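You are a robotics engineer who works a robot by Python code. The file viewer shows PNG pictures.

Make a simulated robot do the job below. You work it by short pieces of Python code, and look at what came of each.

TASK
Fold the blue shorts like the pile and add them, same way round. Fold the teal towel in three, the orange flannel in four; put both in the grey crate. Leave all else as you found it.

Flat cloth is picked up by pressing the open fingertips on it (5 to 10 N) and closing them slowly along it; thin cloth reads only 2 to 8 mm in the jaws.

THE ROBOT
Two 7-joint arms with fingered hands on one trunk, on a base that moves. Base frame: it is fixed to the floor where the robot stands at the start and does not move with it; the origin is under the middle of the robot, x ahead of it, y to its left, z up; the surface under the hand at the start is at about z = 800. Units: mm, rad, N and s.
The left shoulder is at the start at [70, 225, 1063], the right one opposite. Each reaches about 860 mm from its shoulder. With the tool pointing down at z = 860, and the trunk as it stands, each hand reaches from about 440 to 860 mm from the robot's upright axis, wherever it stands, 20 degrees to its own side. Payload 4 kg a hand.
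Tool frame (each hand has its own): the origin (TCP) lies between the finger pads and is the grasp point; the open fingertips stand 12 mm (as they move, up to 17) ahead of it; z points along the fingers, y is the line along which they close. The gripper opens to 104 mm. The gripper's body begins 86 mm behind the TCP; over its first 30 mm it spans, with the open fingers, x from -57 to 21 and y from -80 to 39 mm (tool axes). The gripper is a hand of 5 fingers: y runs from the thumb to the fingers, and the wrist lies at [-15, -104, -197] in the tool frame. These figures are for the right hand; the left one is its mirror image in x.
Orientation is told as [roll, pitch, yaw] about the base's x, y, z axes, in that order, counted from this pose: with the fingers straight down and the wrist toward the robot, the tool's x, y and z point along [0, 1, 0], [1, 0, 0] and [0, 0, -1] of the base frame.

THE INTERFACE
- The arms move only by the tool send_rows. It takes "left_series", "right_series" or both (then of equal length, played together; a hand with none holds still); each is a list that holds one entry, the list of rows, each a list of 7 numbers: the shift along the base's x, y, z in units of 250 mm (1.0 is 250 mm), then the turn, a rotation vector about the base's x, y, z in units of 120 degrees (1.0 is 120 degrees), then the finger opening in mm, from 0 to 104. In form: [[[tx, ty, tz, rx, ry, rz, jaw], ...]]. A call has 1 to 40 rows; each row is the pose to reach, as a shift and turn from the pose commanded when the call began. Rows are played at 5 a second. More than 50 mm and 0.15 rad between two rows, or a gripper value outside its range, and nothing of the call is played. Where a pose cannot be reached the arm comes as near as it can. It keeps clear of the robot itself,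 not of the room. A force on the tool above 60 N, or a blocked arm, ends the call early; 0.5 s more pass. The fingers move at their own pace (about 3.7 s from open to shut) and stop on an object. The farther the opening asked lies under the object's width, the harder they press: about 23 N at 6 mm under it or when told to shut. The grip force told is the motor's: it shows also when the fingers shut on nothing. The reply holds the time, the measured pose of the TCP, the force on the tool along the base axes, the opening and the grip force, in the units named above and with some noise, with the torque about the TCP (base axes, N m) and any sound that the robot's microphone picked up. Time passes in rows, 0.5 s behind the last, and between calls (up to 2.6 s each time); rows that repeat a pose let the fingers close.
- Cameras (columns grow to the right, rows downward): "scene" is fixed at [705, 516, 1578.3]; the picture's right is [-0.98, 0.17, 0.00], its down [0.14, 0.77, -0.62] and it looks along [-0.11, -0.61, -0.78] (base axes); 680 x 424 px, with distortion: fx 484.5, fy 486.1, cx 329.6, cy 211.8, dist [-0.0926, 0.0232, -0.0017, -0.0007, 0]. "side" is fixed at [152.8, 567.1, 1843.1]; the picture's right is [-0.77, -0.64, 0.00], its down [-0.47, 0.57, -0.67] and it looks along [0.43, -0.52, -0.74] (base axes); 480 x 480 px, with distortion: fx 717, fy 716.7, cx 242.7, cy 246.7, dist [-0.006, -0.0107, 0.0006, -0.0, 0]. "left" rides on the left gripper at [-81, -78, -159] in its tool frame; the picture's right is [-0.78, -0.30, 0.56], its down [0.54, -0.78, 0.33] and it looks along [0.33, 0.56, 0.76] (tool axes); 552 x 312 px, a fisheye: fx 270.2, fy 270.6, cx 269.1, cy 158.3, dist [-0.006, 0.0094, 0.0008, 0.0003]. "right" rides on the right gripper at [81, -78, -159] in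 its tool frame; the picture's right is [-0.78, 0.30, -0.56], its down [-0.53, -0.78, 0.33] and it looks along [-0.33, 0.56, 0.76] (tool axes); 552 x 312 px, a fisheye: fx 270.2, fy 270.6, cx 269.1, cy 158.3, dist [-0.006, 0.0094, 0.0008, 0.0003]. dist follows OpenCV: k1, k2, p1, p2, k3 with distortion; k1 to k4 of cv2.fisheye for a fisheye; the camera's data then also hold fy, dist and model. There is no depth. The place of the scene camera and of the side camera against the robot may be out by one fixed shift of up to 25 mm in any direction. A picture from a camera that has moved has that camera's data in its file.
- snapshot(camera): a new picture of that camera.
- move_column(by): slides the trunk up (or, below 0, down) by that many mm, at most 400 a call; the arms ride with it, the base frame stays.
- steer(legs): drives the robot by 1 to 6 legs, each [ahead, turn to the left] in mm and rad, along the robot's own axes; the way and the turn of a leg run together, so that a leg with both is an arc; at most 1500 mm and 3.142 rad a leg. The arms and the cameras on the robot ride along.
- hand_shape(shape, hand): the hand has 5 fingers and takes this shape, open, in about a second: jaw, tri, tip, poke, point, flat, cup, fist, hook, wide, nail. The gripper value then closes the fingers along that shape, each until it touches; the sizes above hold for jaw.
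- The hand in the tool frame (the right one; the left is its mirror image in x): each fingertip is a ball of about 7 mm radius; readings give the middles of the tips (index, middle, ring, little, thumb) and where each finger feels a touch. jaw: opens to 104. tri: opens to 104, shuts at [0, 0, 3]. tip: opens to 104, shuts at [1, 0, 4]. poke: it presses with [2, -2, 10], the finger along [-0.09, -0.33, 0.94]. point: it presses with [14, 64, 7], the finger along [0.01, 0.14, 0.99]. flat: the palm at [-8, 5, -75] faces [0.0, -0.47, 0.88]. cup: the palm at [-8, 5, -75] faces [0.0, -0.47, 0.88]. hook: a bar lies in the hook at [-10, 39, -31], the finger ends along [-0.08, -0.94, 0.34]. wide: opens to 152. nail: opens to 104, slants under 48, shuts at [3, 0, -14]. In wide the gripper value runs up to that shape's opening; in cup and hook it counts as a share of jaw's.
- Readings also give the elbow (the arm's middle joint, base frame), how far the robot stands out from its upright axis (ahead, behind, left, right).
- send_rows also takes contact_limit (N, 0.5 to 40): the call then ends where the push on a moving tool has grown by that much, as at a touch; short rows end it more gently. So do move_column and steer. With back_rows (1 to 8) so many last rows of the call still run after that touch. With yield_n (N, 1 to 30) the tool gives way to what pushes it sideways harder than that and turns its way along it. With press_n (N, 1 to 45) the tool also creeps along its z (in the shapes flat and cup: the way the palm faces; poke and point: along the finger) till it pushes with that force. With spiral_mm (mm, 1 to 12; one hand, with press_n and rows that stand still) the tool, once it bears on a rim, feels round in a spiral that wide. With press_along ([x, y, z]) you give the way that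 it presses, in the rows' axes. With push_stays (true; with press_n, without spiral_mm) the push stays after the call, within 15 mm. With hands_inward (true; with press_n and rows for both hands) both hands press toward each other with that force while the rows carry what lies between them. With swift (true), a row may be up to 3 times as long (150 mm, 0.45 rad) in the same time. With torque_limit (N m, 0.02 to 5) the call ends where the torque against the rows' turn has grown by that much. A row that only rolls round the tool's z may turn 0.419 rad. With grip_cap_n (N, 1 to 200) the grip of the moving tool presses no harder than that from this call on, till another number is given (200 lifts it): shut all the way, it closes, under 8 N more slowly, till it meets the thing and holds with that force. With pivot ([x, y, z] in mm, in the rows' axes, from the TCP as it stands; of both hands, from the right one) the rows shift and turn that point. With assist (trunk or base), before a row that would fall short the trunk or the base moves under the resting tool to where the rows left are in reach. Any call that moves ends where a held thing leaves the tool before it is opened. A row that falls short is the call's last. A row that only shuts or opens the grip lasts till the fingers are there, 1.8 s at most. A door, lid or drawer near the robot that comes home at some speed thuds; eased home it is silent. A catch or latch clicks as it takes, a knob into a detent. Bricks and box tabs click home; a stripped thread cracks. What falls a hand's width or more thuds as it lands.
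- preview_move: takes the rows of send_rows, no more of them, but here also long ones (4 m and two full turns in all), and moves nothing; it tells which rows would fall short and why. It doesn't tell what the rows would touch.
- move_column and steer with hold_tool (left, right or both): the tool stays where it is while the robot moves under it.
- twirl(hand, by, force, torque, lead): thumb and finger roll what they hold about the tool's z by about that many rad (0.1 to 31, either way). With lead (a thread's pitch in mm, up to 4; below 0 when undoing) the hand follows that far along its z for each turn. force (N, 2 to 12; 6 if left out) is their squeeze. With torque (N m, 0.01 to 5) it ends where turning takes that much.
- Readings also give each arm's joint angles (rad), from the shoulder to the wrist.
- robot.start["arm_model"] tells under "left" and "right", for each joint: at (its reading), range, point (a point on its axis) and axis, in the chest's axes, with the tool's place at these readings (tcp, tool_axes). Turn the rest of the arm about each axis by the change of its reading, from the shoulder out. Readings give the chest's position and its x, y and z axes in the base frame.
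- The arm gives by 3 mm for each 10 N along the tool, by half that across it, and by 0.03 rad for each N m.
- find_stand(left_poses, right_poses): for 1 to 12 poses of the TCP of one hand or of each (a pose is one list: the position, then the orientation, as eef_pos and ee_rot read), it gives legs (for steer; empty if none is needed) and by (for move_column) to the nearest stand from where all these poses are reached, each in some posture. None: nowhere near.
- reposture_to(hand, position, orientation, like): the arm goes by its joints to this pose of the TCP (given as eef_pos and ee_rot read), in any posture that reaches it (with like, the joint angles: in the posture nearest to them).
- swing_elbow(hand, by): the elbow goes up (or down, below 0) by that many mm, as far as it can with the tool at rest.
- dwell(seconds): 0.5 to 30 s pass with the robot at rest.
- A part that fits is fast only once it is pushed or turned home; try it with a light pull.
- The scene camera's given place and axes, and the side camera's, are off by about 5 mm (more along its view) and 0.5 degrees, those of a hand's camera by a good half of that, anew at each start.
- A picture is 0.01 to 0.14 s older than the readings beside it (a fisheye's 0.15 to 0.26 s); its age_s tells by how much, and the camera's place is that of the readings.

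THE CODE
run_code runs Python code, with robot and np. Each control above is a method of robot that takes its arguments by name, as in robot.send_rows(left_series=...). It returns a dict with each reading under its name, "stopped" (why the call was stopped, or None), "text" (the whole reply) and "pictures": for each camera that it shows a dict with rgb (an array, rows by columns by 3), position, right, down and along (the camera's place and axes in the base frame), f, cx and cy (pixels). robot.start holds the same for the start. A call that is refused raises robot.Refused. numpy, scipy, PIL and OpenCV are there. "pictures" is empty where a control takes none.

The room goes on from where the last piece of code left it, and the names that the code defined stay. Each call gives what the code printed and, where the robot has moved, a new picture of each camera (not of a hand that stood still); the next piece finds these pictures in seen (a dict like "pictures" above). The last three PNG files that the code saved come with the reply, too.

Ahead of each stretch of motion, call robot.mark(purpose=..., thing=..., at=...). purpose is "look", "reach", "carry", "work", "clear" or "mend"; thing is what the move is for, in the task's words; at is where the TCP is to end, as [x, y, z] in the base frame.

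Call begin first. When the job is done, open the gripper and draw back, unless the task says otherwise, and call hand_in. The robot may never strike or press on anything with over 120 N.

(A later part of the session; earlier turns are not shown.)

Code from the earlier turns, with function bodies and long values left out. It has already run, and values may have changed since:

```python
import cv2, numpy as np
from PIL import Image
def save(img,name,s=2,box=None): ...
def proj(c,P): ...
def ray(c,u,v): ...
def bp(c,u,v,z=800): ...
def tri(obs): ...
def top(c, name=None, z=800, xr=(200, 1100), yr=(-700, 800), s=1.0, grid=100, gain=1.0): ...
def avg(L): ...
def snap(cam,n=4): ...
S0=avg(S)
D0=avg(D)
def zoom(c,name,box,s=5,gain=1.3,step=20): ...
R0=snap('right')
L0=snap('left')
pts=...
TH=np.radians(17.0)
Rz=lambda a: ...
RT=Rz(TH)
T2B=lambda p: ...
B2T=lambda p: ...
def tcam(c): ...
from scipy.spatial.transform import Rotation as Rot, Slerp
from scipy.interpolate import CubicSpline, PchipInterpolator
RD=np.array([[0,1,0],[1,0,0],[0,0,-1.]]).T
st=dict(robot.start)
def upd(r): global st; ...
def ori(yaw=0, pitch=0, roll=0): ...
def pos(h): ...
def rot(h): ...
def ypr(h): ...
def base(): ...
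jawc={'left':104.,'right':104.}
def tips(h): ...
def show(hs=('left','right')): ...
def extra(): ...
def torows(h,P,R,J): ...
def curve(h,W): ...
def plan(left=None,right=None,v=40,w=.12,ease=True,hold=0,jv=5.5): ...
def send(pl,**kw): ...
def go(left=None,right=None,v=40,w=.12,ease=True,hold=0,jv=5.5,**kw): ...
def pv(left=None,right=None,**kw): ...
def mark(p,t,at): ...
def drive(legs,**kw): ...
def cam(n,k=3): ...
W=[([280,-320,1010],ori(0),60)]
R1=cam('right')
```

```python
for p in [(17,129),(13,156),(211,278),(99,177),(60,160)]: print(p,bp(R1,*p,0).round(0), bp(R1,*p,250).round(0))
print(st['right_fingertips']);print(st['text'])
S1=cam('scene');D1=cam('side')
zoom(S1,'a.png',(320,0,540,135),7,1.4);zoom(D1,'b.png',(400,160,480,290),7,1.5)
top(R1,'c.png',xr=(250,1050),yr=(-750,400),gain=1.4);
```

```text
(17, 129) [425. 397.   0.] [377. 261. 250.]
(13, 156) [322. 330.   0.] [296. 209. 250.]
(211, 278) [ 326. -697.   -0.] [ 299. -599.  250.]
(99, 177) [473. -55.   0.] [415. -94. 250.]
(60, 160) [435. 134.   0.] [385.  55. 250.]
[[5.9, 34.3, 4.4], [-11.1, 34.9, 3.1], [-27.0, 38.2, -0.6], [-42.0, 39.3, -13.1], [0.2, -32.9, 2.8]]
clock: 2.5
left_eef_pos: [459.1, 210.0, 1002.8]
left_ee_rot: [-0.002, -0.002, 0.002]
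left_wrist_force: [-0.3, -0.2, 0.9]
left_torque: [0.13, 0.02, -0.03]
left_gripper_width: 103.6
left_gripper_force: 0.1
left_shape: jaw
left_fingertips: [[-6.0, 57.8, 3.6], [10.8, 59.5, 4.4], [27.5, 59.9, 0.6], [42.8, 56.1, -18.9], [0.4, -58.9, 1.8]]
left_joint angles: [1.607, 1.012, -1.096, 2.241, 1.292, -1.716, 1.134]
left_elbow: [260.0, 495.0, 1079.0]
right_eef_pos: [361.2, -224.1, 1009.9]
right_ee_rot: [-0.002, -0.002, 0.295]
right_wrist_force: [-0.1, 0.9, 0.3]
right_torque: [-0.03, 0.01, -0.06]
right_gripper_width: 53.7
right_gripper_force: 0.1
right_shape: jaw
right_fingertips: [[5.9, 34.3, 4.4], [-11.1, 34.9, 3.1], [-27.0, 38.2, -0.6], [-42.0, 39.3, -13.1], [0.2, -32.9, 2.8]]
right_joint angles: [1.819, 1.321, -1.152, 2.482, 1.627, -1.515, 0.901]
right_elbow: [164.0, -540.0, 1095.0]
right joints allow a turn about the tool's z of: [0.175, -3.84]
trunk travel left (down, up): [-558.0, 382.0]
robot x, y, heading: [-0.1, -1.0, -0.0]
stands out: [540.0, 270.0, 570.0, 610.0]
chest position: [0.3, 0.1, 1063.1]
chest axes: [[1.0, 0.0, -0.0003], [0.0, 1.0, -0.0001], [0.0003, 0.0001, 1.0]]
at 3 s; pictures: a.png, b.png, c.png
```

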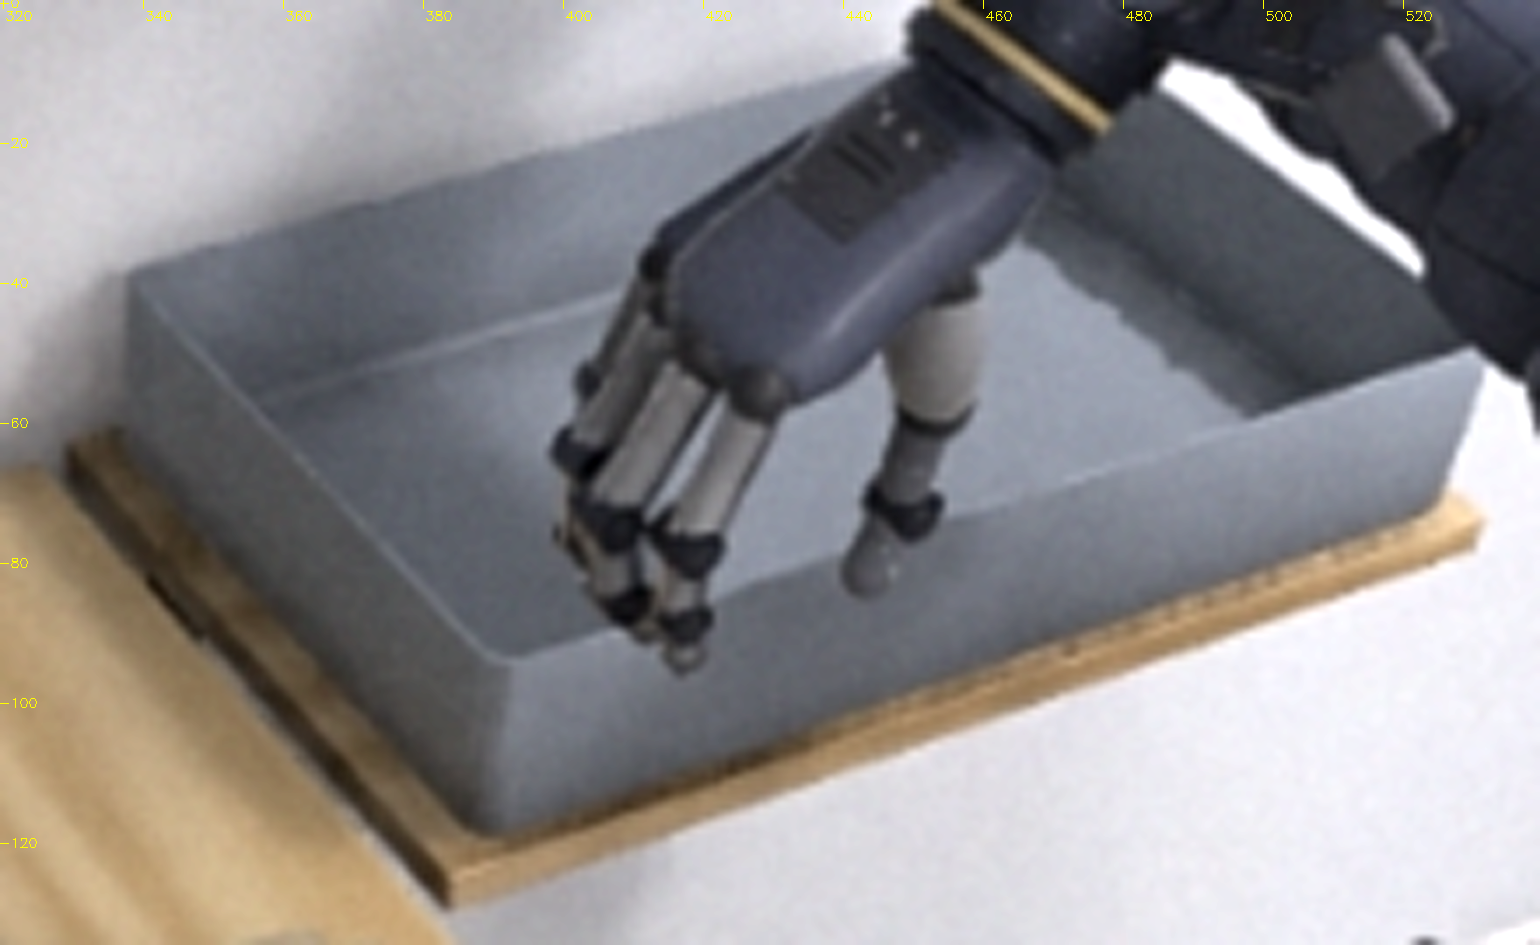

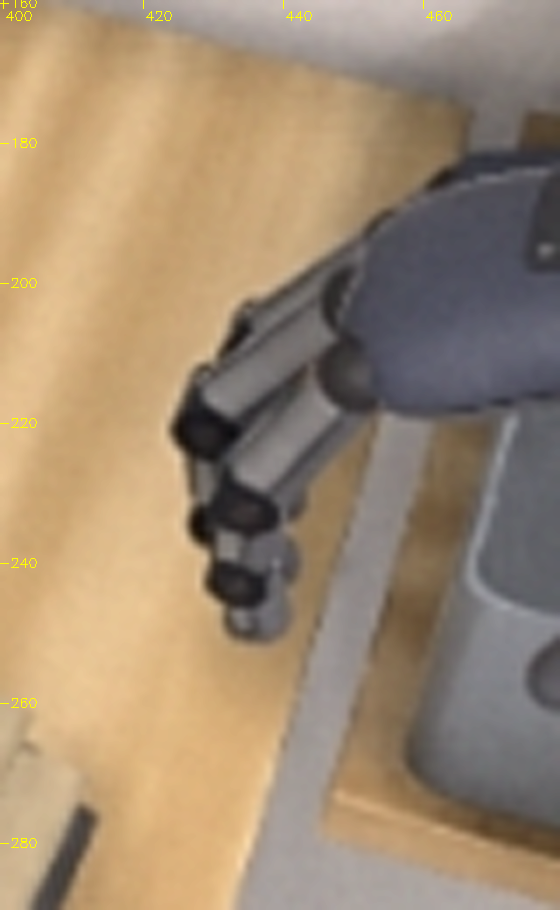

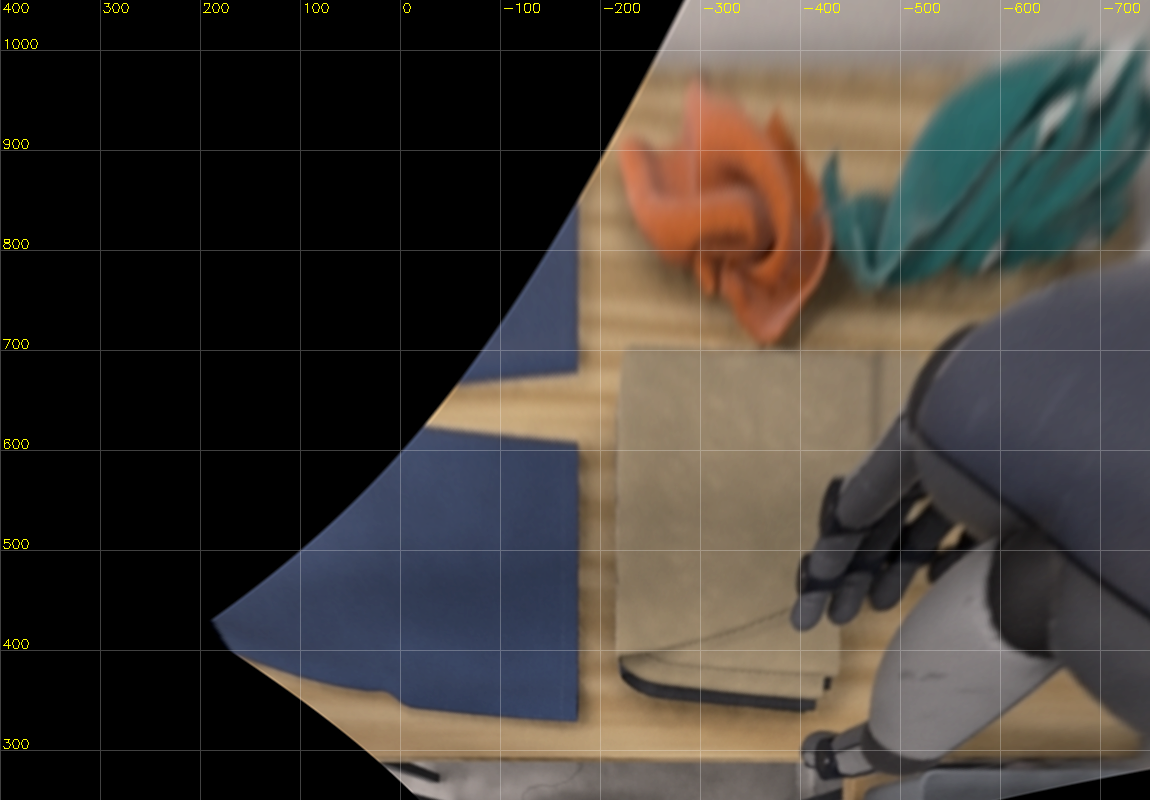

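```python
from scipy.optimize import least_squares
def tips_of(s,h):
    M=Rot.from_euler('xyz',s[h+'_ee_rot']).as_matrix()@RD;return B2T(np.array(s[h+'_eef_pos'])+np.array(s[h+'_fingertips'])@M.T)
tr0=tips_of(robot.start,'right');tl0=tips_of(robot.start,'left');tr1=tips('right')
s0,d0,r0,l0=[tcam(c) for c in (S0,D0,R0,L0)]
known=[('scene',s0,tr1[4],(443.5,81.2)),('scene',s0,tr1[0],(417.5,92.4)),('side',d0,tr1[0],(436.5,247.8)),
('scene',s0,tr0[0],(346.6,119.8)),('scene',s0,tr0[4],(412.3,108.3)),('side',d0,tr0[0],(313.7,218.2)),('side',d0,tr0[4],(382.3,252.3)),
('right',R1,tr1[0],(265.6,173.4)),('right',R1,tr1[1],(282.7,182.4)),('right',R1,tr1[2],(302,186.6)),('right',R1,tr1[4],(244.9,250.6)),
('right',r0,tr0[0],(274.5,147.7)),('right',r0,tr0[1],(290.6,158.4)),('right',r0,tr0[2],(308.4,166.3)),('right',r0,tr0[4],(228,292)),
('left',l0,tl0[0],(258.4,140.6)),('left',l0,tl0[1],(243,152)),('left',l0,tl0[2],(226.3,160.2)),('left',l0,tl0[4],(303,281.6))]
for n,c,p,uv in known: print(n,(proj(c,p)-uv).round(1))
cm=dict(s=('scene',s0),d=('side',d0),r=('right',r0),l=('left',l0))
flat={k:[(*cm[a],uv) for a,uv in p.items()] for k,p in pts.items()}
flat['B'].append(('right',R1,(216.6,26.8)));flat['C'].append(('right',R1,(200.6,43.2)));flat['D'].append(('right',R1,(113.6,150.6)))
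flat['N']=[('right',R1,(36,81)),('side',d0,(332.5,477)),('left',l0,(470,271))][::2]
flat['W']=[('scene',s0,(67.5,146)),('side',d0,(174,100.3)),('right',r0,(356,87.5))]
names=['scene','side','right','left']
def corr(c,x):
    M=np.array([c['right'],c['down'],c['along']]).T
    d=dict(c);d['position']=c['position']+M@x[:3];M2=M@Rot.from_rotvec(np.radians(x[3:6])).as_matrix()
    d['right'],d['down'],d['along']=M2.T;return d
def unpack(x):
    C={n:x[6*i:6*i+6].copy() for i,n in enumerate(names)}
    for n,c in (('scene',s0),('side',d0)): C[n][:3]+=np.array([c['right'],c['down'],c['along']])@x[24:27]
    return C
def res(x):
    C=unpack(x);r=[]
    for n,c,p,uv in known: r+=list((proj(corr(c,C[n]),p)-uv)/(1.0 if n in('scene','side') else 2.5))
    for i,(k,o) in enumerate(flat.items()):
        p=np.r_[x[28+2*i:30+2*i],x[27]]
        for n,c,uv in o: r+=list((proj(corr(c,C[n]),p)-uv)/(.6 if k not in 'NW' else 1.5))
    for i,n in enumerate(names):
        k=1 if i<2 else .6;r+=list(x[6*i:6*i+3]/(5*k))+list(x[6*i+3:6*i+6]/(.5*k))
    r+=list(x[24:27]/12)+[(x[27]-801)/8]
    return np.array(r)
x0=np.r_[np.zeros(27),800,np.concatenate([bp(o[0][1],*o[0][2])[:2] for o in flat.values()])]
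sol=least_squares(res,x0);CC=unpack(sol.x);print(sol.cost,{k:v.round(2) for k,v in CC.items()},sol.x[24:28]);print(dict(zip(flat,sol.x[28:].reshape(-1,2).round(0))))
print(res(sol.x).round(1))
```

```text
scene [ 7.2 -6.7]
scene [ 6.7 -6.5]
side [2.1 2. ]
scene [ 7.1 -7.1]
scene [ 7.4 -5.7]
side [3.7 2.6]
side [2.4 1.9]
right [ 4.6 -6.6]
right [ 4.9 -5.7]
right [ 3.6 -4.7]
right [ 4.  -1.9]
right [ 4.3 -4.4]
right [ 2.6 -3.9]
right [ 2.3 -2.8]
right [ 8.2 -7.2]
left [1.6 3.4]
left [2.1 1.7]
left [1.9 2. ]
left [-1.3  3.2]
28.131333654674332 {'scene': array([ 8.22, -6.79, -7.27,  0.21,  0.17,  0.17]), 'side': array([ 7.33, -0.79,  4.36, -0.24, -0.09, -0.02]), 'right': array([ 3.23, -2.82,  1.13,  0.14,  0.06,  0.09]), 'left': array([-0.15,  0.81, -1.06, -0.19,  0.16,  0.17])} [ -6.03314473  -1.37765394   3.32111457 804.53697646]
{'A': array([ 963., -179.]), 'B': array([ 683., -178.]), 'C': array([ 613., -177.]), 'D': array([ 333., -179.]), 'E': array([647.,   9.]), 'N': array([350.,  -7.]), 'W': array([ 995., -737.])}
[ 0.3 -0.7 -0.1 -0.5 -0.6 -0.4  0.4 -0.4  0.2  0.8  0.4  0.  -0.8 -0.5
  0.1 -0.9  0.3 -0.6 -0.1 -0.2 -0.4  1.3  0.1 -0.1 -0.5  0.  -0.6  0.4
  1.3 -0.9  0.4  0.7  0.6 -0.   0.6  0.1 -0.6  0.2 -0.4  0.6 -0.5  0.4
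  1.2  2.1  0.5  1.4 -0.5 -0.3 -0.1 -0.5 -1.4  0.3  0.3 -0.6 -0.  -0.2
  0.2 -0.3  0.3  0.3 -0.6 -0.5  1.1 -0.3  0.9 -1.8 -0.2  0.8 -0.6  1.7
  0.6 -0.7  0.4  1.5  0.4 -0.3  1.6 -1.1 -0.7 -0.7 -1.9 -0.4 -0.2 -0.3
  0.2 -0.1  0.3 -0.2 -0.3 -0.2 -0.1  0.   0.7 -0.3 -1.4  0.4  0.3  0.3
  0.2  0.1  1.5 -0.5 -0.2 -0.   1.1 -0.9  0.4  0.5  0.2  0.3 -0.   0.3
 -0.4 -0.6  0.5  0.6 -0.5 -0.1  0.3  0.4]
at 3 s; pictures: none, as the robot has not moved
```

```python
def fix(c,n): return corr(c,CC[n])
def cam(n,k=3): return fix(tcam(snap(n,k)),n)
Sc=fix(s0,'scene')
for p in [(600,138),(598,99),(636,145),(568,146),(585,185),(590,235),(575,260)]:
    d=T2B(ray(Sc,*p));c=T2B(Sc['position']);print(p,(c+d*(-c[1]/d[1])).round(0))
def pv_at(stand,h,p,r,dz=0):
    # would pose p,r (table frame) be in reach from stand (u,v,deg)?
    b=base();Q=Rot.from_euler('z',b[2]-stand[2],degrees=True)
    p2=Q.apply(np.array(p,float)-[stand[0],stand[1],dz])+[b[0],b[1],0]
    t=robot.preview_move(**{h+'_series':[torows(h,[p2],[Q*r],[40])]})['text'];print(stand,h,p,t.split('\n')[0][:260])
for u in (120,135,150):
    pv_at((u,0,0),'right',(928,-150,812),ori(0))
pv_at((140,0,0),'right',(928,-150,812),ori(0),40)
pv_at((140,0,0),'left',(805,265,812),ori(0),40)
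for u in (0,-40,-80):
    pv_at((u,0,0),'right',(350,-150,830),ori(0,35));pv_at((u,0,0),'left',(470,265,830),ori(0,35))
top(fix(l0,'left'),'a.png',z=804,xr=(250,1050),yr=(-300,450),s=1.4,grid=50,gain=1.6);top(Sc,'b.png',z=826,xr=(300,720),yr=(-580,-150),s=2.5,grid=50,gain=1.3);top(fix(tcam(snap('side')),'side'),'c.png',z=826,xr=(300,720),yr=(-580,-150),s=2.5,grid=50,gain=1.3);
```

```text
(600, 138) [ 127.    0. 1034.]
(598, 99) [ 174.    0. 1124.]
(636, 145) [  37.    0. 1004.]
(568, 146) [ 186.    0. 1024.]
(585, 185) [100.   0. 908.]
(590, 235) [  1.   0. 719.]
(575, 260) [ -7.   0. 614.]
(120, 0, 0) right (928, -150, 812) every row is in reach
(135, 0, 0) right (928, -150, 812) every row is in reach
(150, 0, 0) right (928, -150, 812) every row is in reach
(140, 0, 0) right (928, -150, 812) every row is in reach
(140, 0, 0) left (805, 265, 812) every row is in reach
(0, 0, 0) right (350, -150, 830) right hand would fall short: row 1 (row 1: joint 4 at its end (1 is at the shoulder); short by 188.0 mm and 0.646 rad; the last pose is in reach with the trunk moved by 100.0 mm; with assist the robot looks for a place from which the rows are in reach)
(0, 0, 0) left (470, 265, 830) left hand would fall short: row 1 (row 1: joint 4 at its end (1 is at the shoulder); short by 89.0 mm and 0.297 rad; another posture of the arm reaches the last pose; with assist the robot looks for a place from which the rows are in reach)
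(-40, 0, 0) right (350, -150, 830) right hand would fall short: row 1 (row 1: joint 4 at its end (1 is at the shoulder); short by 187.0 mm and 0.646 rad; the last pose is in reach with the trunk moved by 100.0 mm; with assist the robot looks for a place from which the rows are in reach)
(-40, 0, 0) left (470, 265, 830) every row is in reach
(-80, 0, 0) right (350, -150, 830) right hand would fall short: row 1 (row 1: joint 4 at its end (1 is at the shoulder); short by 195.0 mm and 0.646 rad; the last pose is in reach with the trunk moved by 50.0 mm; with assist the robot looks for a place from which the rows are in reach)
(-80, 0, 0) left (470, 265, 830) every row is in reach
at 3 s; pictures: scene, side, a.png, b.png, c.png
```

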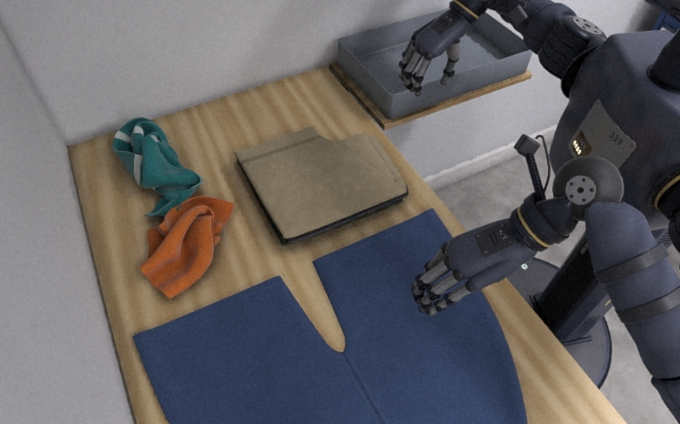

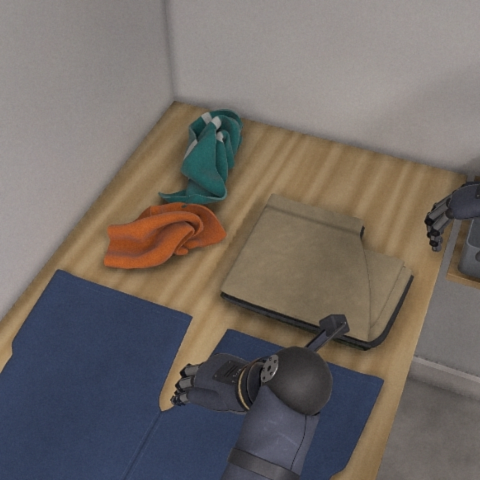

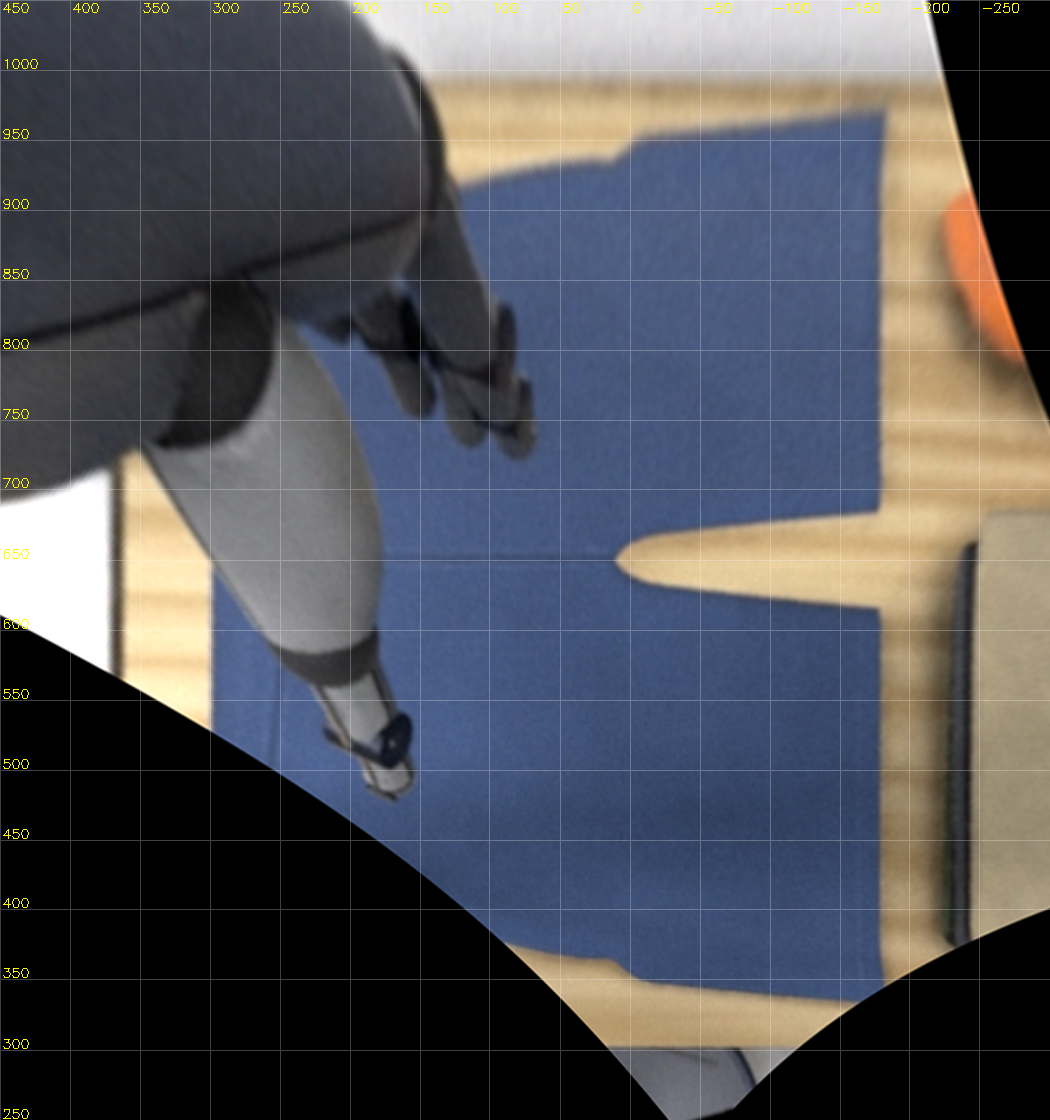

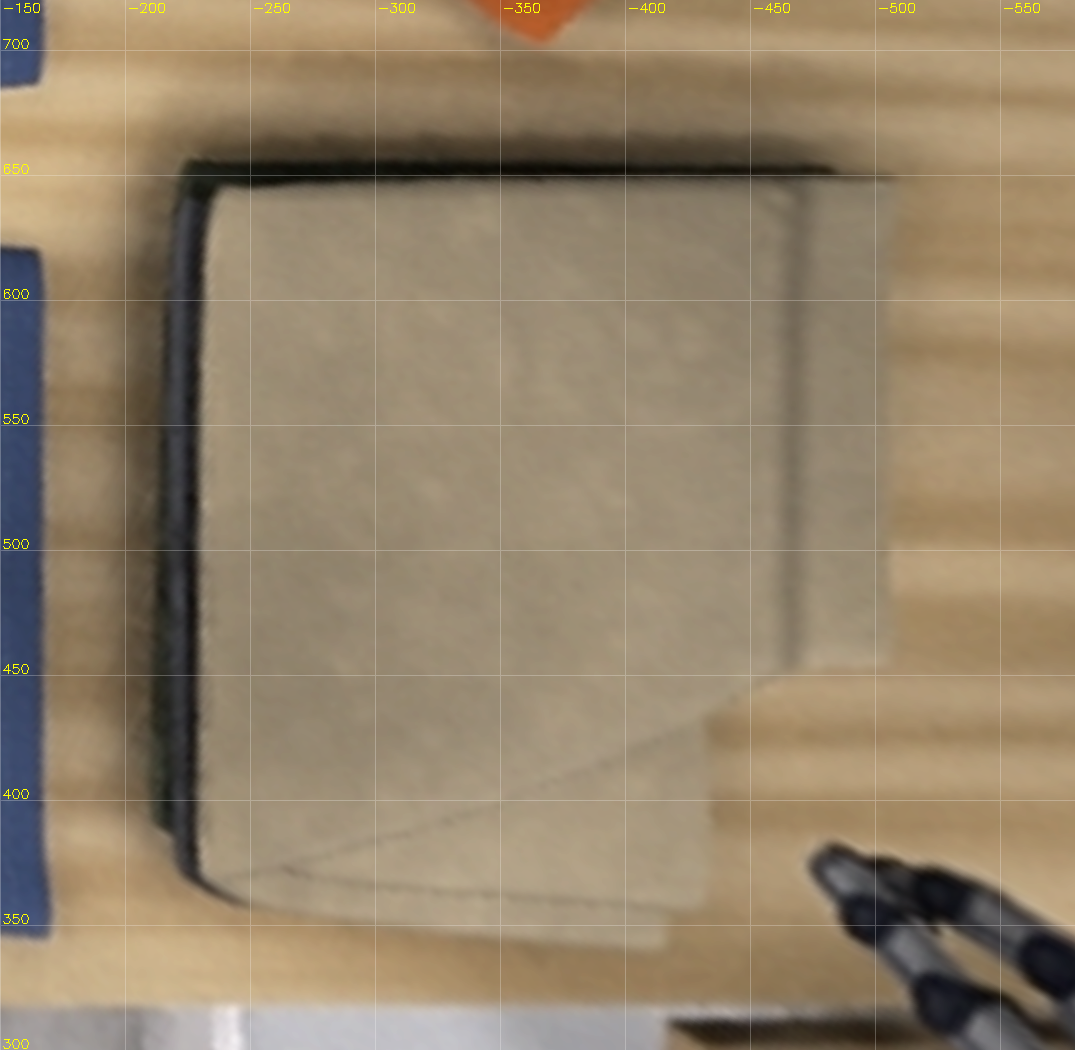

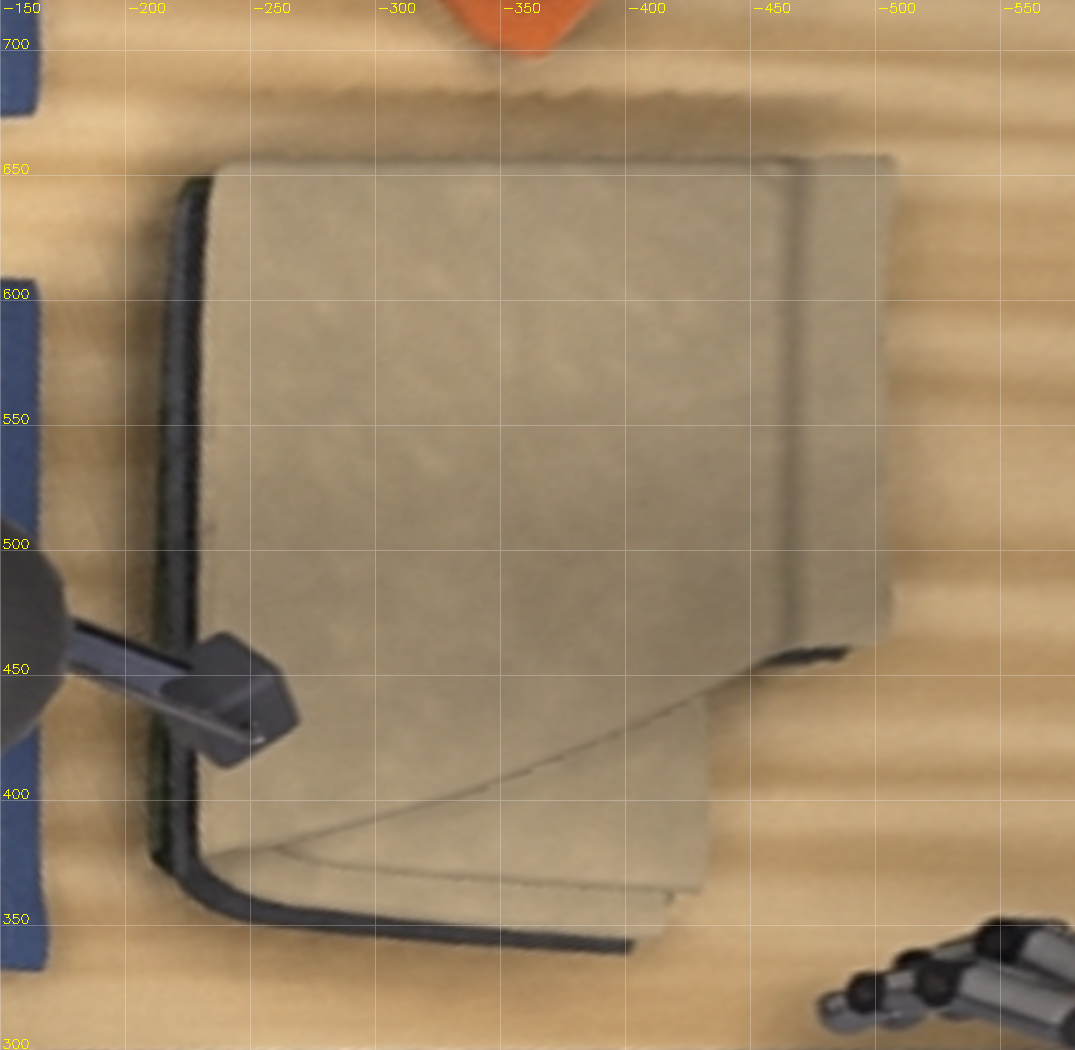

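```python
mark('reach','blue shorts',(928,-150,812))
drive([[153,0.297]])
upd(robot.move_column(by=90));show()
WL=[([790,255,930],ori(0),45)];WR=[([900,-150,930],ori(0),45)]
pv(left=WL,right=WR)
```

```text
t 4.3 stop None base [147.3 -21.5  -0.2] chest z 1063.1
  left [ 610.5  184.9 1002.4] [-0.2 -0.  -0.1] F [ 0.6  0.2 -0.5] w 103.6 g 0.1 elb [ 412.  471. 1079.]
  right [ 510.6 -248.9 1009.7] [16.6 -0.  -0.1] F [ 0.  -0.6  0. ] w 59.4 g 0.0 elb [ 311. -564. 1095.]
t 6.0 stop None base [147.3 -21.5  -0.2] chest z 1150.2
  left [ 609.6  184.8 1092.2] [-0.2  0.1 -0.1] F [ 0.1  0.9 -0.8] w 103.6 g 0.0 elb [ 411.  471. 1169.]
  right [ 509.9 -249.1 1099.7] [16.6 -0.  -0.1] F [-0.3  1.8 -0.8] w 59.4 g 0.0 elb [ 311. -564. 1185.]
13 rows: every row is in reach
left fingertips at the last pose, as now bent (base frame): [[738.0, 486.0, 928.0], [734.0, 502.0, 927.0], [730.0, 519.0, 931.0], [723.0, 532.0, 950.0], [624.0, 457.0, 929.0]]
right fingertips at the last pose, as now bent (base frame): [[938.0, 136.0, 927.0], [943.0, 120.0, 927.0], [948.0, 105.0, 931.0], [954.0, 91.0, 944.0], [868.0, 108.0, 928.0]]
at 6 s; pictures: scene, right, left, side
```

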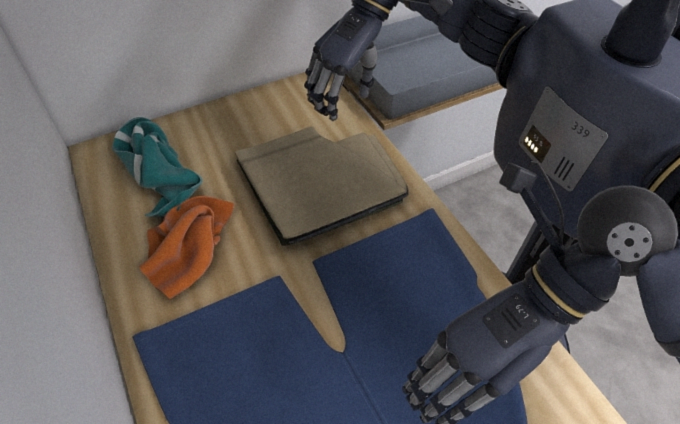

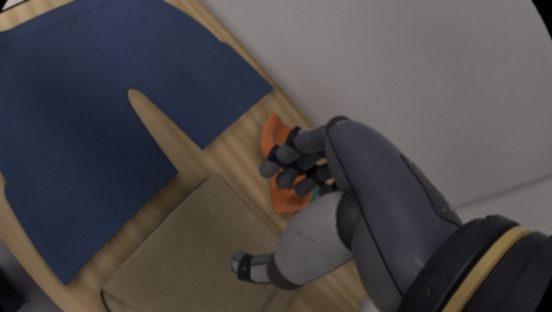

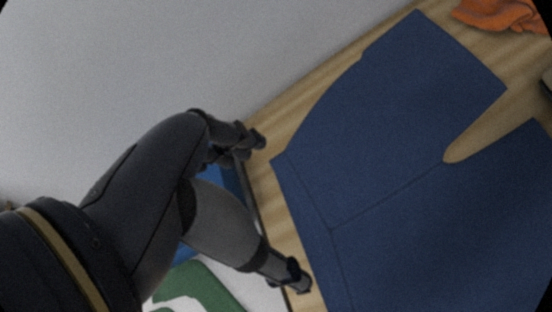

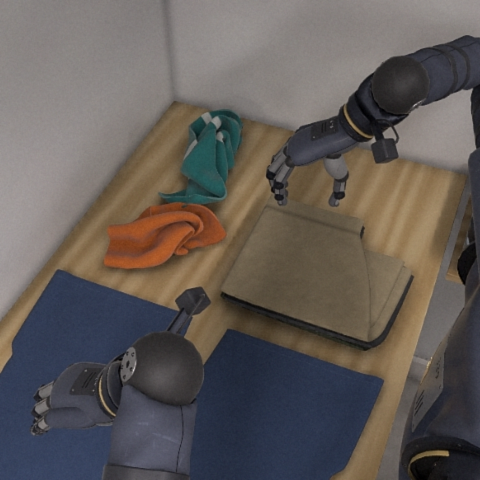

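```python
Lc=cam('left');Rc=cam('right')
top(Lc,'a.png',z=803,xr=(300,1020),yr=(-300,450),s=1.6,grid=50,gain=1.7);top(Rc,'b.png',z=803,xr=(300,1020),yr=(-450,400),s=1.6,grid=50,gain=1.6)
print(bp(Lc,270,161,803),bp(Lc,415.5,10,803),bp(Lc,443.5,160,803),bp(Rc,273,90,803),bp(Rc,128,90,803))
print(st['right_fingertips'])
```

```text
[848.36011333 299.89345141 803.        ] [ 963.93889139 -174.90029748  803.        ] [651.53863664  10.22781619 803.        ] [ 960.081792   -180.94391295  803.        ] [646.41915524   8.04283577 803.        ]
[[6.4, 37.7, 4.3], [-11.0, 37.4, 3.3], [-27.0, 38.2, -0.6], [-42.0, 39.3, -13.1], [-0.2, -37.9, 3.0]]
at 6 s; pictures: a.png, b.png
```

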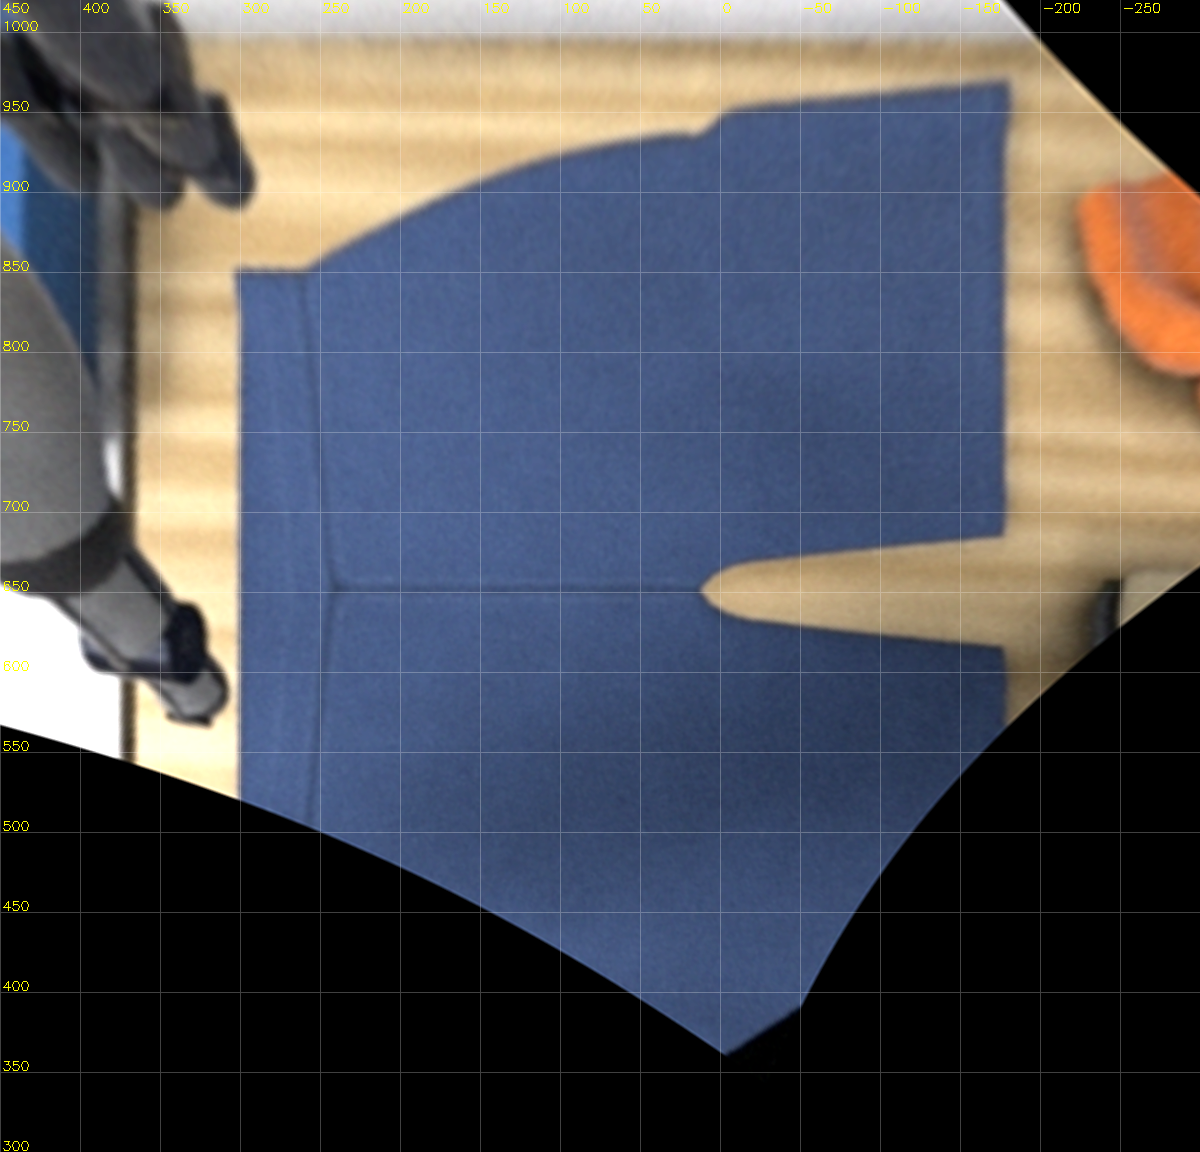

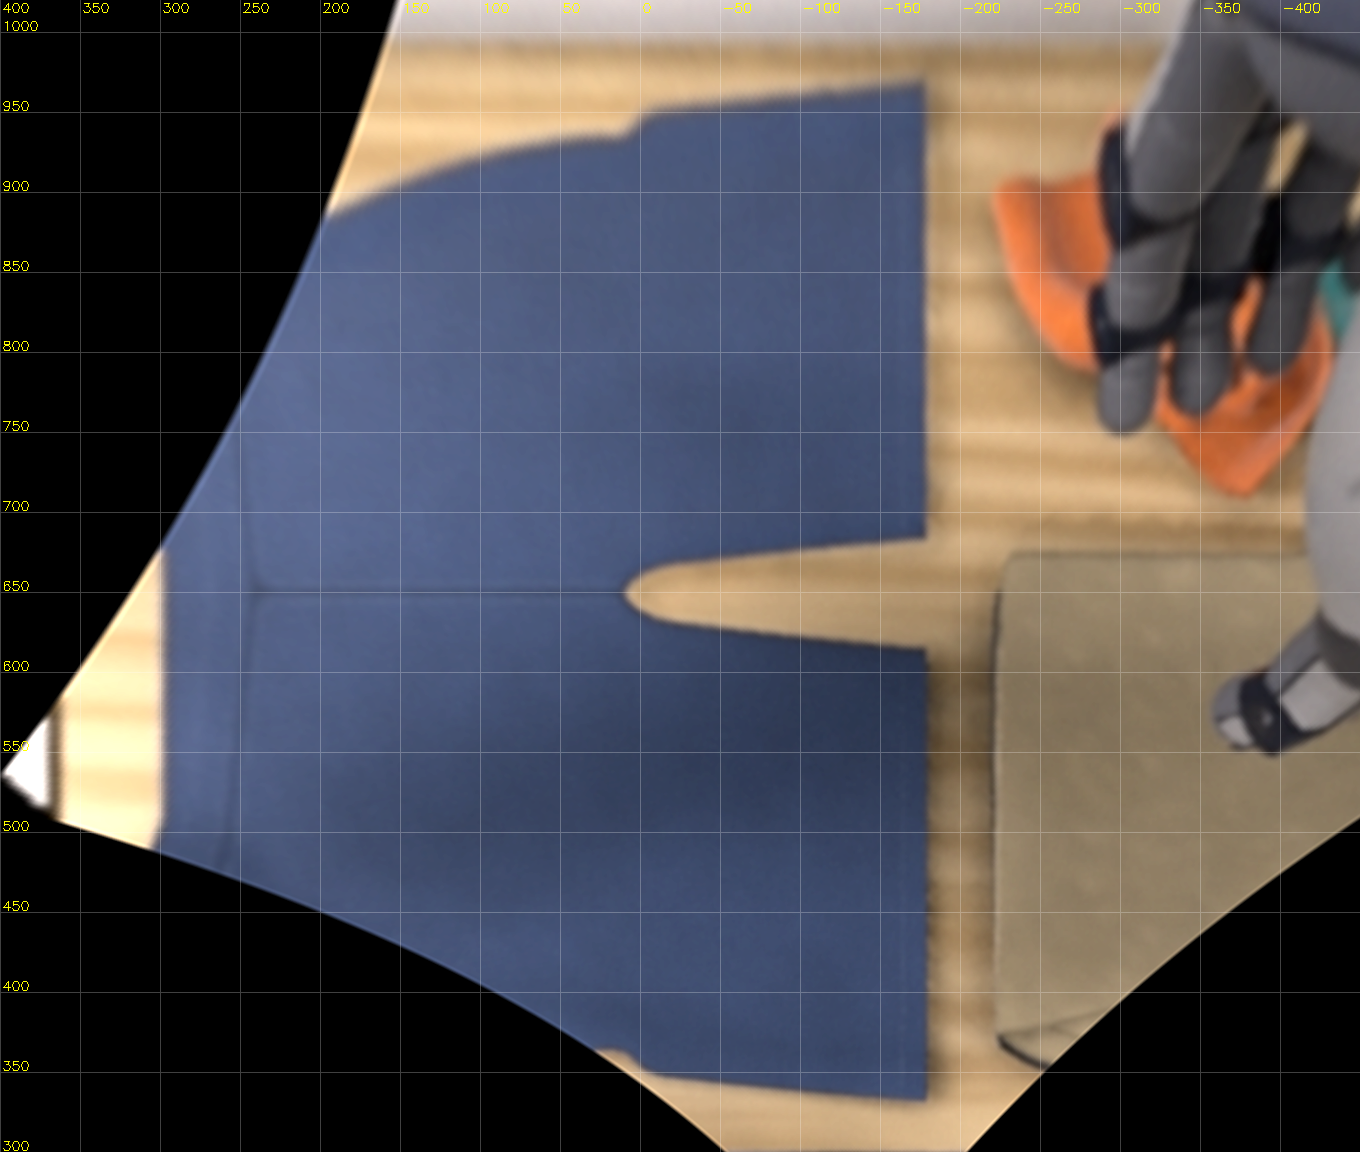

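```python
WL=[([770,240,900],ori(0),52),([813,252,824],ori(0),48)];WR=[([860,-135,900],ori(0),48),([923,-122,824],ori(0),48)]
pv(left=WL,right=WR)
mark('reach','blue shorts',WR[-1][0]);go(left=WL,right=WR,hold=2)
print(tips('left').round(0),tips('right').round(0))
```

```text
15 rows: every row is in reach
left fingertips at the last pose, as now bent (base frame): [[761.0, 490.0, 822.0], [757.0, 506.0, 821.0], [753.0, 523.0, 825.0], [745.0, 536.0, 844.0], [647.0, 461.0, 823.0]]
right fingertips at the last pose, as now bent (base frame): [[951.0, 169.0, 821.0], [956.0, 153.0, 821.0], [962.0, 138.0, 825.0], [967.0, 124.0, 838.0], [881.0, 142.0, 822.0]]
t 9.7 stop None base [147.3 -21.5  -0.2] chest z 1153.3
  left [812.8 252.1 824.9] [-0.2  0.1 -0.1] F [-0.5 -1.4 -0.8] w 48.0 g 0.0 elb [ 444.  427. 1060.]
  right [ 922.3 -121.6  824.3] [ 0.1  0.1 -0.1] F [-1.2  0.5 -0.1] w 48.2 g 0.1 elb [ 539. -264. 1077.]
   | left_mean force: [0.09, -1.01, -0.31]
   | right_mean force: [-1.04, 0.13, -0.1]
   | left joints allow a turn about the tool's z of: [1.571, -1.92]
   | right joints allow a turn about the tool's z of: [0.524, -0.349]
[[843. 246. 821.]
 [845. 263. 820.]
 [846. 279. 825.]
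 [847. 294. 837.]
 [781. 252. 822.]] [[ 955. -115.  820.]
 [ 954. -133.  821.]
 [ 955. -149.  824.]
 [ 957. -164.  837.]
 [ 890. -122.  822.]]
at 10 s; pictures: scene, right, left, side
```

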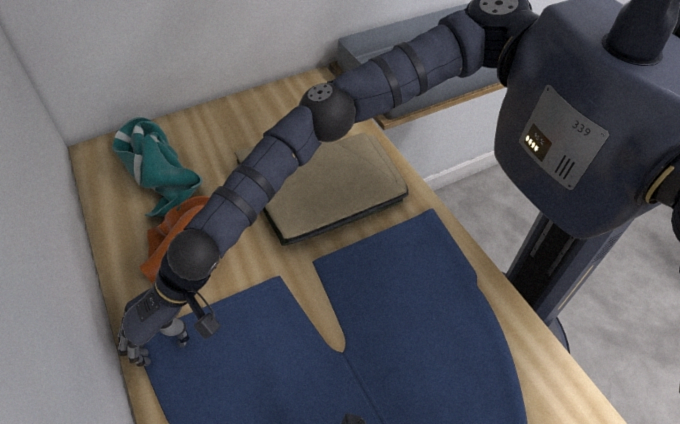

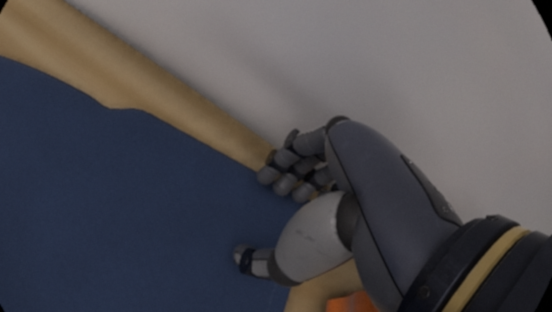

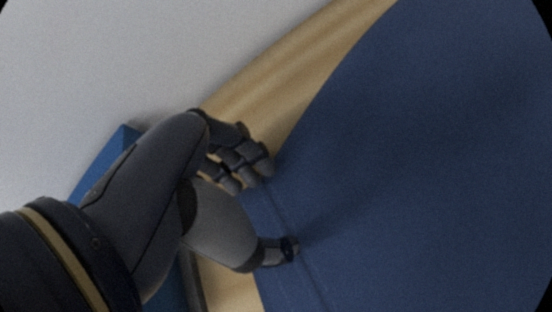

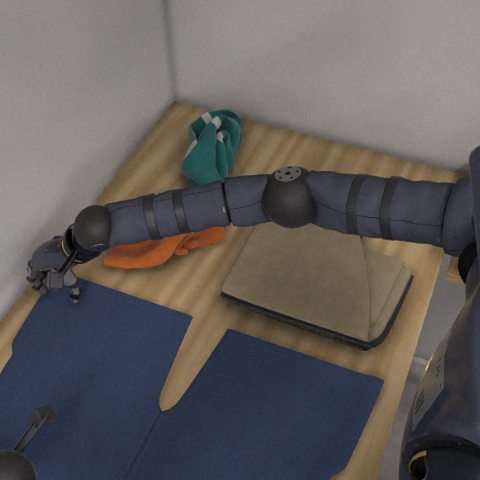

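```python
def still(hs,n,j=None): return {h+'_series':[[[0,0,0,0,0,0,float(jawc[h] if j is None else j)]]*n] for h in hs}
mark('reach','blue shorts',(923,-122,813))
send(still(('left','right'),8),press_n=7);show();extra()
print(tips('left').round(1),tips('right').round(1))
```

```text
t 11.8 stop None base [147.3 -21.5  -0.2] chest z 1153.3
  left [812.8 251.2 814.8] [-0.2  0.4 -0.1] F [-0.2  0.2  7. ] w 47.3 g 0.1 elb [ 443.  424. 1054.]
  right [ 921.9 -121.8  813.3] [ 0.1  0.3 -0. ] F [1.3 0.3 6.1] w 48.0 g 0.0 elb [ 538. -257. 1071.]
   | left_mean force: [0.43, 0.01, 3.52]
   | right_mean force: [0.18, 0.31, 2.62]
   | left joints allow a turn about the tool's z of: [1.396, -1.92]
   | right joints allow a turn about the tool's z of: [0.349, -0.349]
[[843.8 245.  810.3]
 [844.7 262.  810.2]
 [846.  277.9 814.8]
 [846.4 292.8 827.5]
 [780.7 251.  811.8]] [[ 952.9 -115.5  809.3]
 [ 953.5 -132.9  810.3]
 [ 954.2 -149.1  813.4]
 [ 956.2 -163.9  826.4]
 [ 891.1 -121.7  809.3]]
at 12 s; pictures: scene, right, left, side
```

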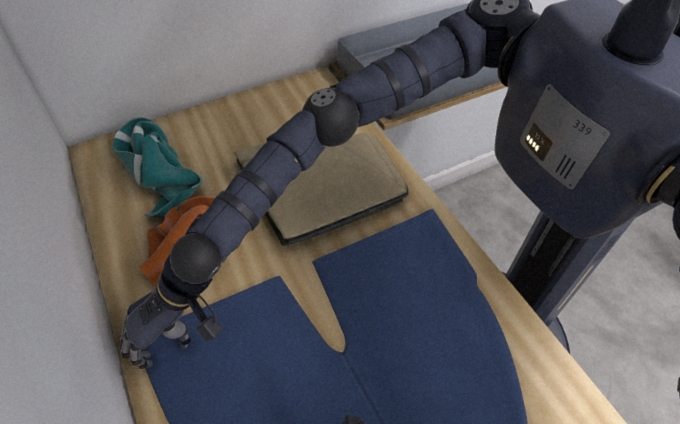

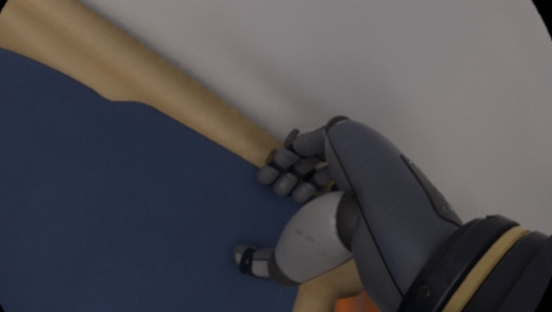

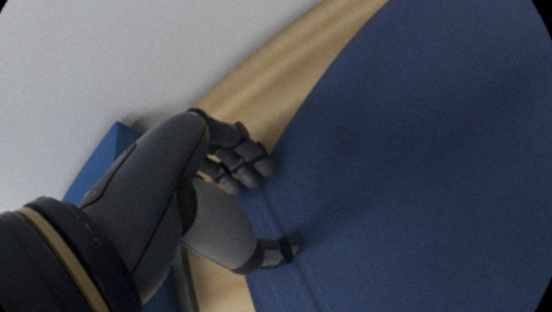

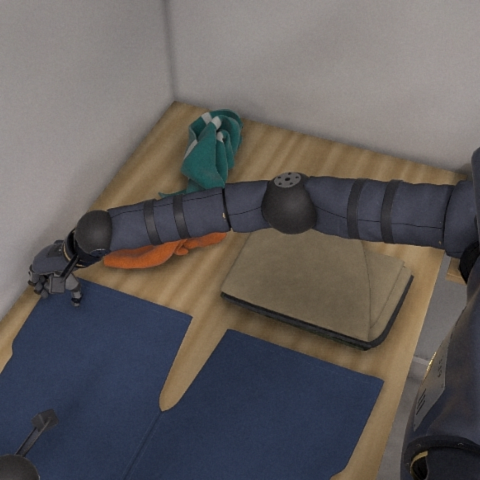

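```python
def pinch(hs,shift=-0.45,n=12,pre=0,post=3,press=7,**kw):
    # shift: TCP travel along tool y per mm of closing (-0.5: thumb stays, +0.5: fingers stay)
    pl={}
    for h in hs:
        sh=shift[h] if isinstance(shift,dict) else shift
        y=(rot(h).as_matrix()@RD)[:,1].copy();y[2]=0;y/=np.linalg.norm(y);j0=jawc[h];rows=[[0,0,0,0,0,0,j0]]*pre
        for i in range(1,n+1):
            rows.append([float(a) for a in T2B(y*sh*j0*i/n)/250]+[0,0,0,j0*(1-i/n)])
        pl[h+'_series']=[rows+[rows[-1]]*post]
    send(pl,press_n=press,**kw);show(hs);extra()
    for h in hs: print(h,tips(h).round(0).tolist())
pinch(('left','right'))
Lc=cam('left');Rc=cam('right')
Image.fromarray(np.hstack([zoom(Lc,None,(170,100,370,300),4,1.8),zoom(Rc,None,(170,100,370,300),4,1.8)])).save('a.png')
```

```text
t 15.3 stop None base [147.3 -21.5  -0.2] chest z 1153.3
  left [791.8 250.8 814.1] [-0.3  0.8 -0.2] F [ 2.5 -2.3  6.6] w 9.9 g 22.8 elb [ 430.  437. 1053.]
  right [ 902.  -120.9  812.5] [0.2 0.7 0.2] F [ 1.8 -0.5  8.2] w 9.0 g 23.3 elb [ 535. -293. 1068.]
   | left_mean force: [3.6, -0.09, 7.47]
   | right_mean force: [2.25, 0.36, 8.07]
   | left joints allow a turn about the tool's z of: [1.745, -2.094]
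   | right joints allow a turn about the tool's z of: [0.698, -0.698]
left [[805.0, 246.0, 810.0], [805.0, 262.0, 811.0], [801.0, 278.0, 814.0], [802.0, 294.0, 826.0], [790.0, 250.0, 814.0]]
right [[915.0, -115.0, 809.0], [913.0, -132.0, 810.0], [910.0, -149.0, 812.0], [912.0, -163.0, 824.0], [904.0, -120.0, 814.0]]
at 15 s; pictures: scene, right, left, side, a.png
```

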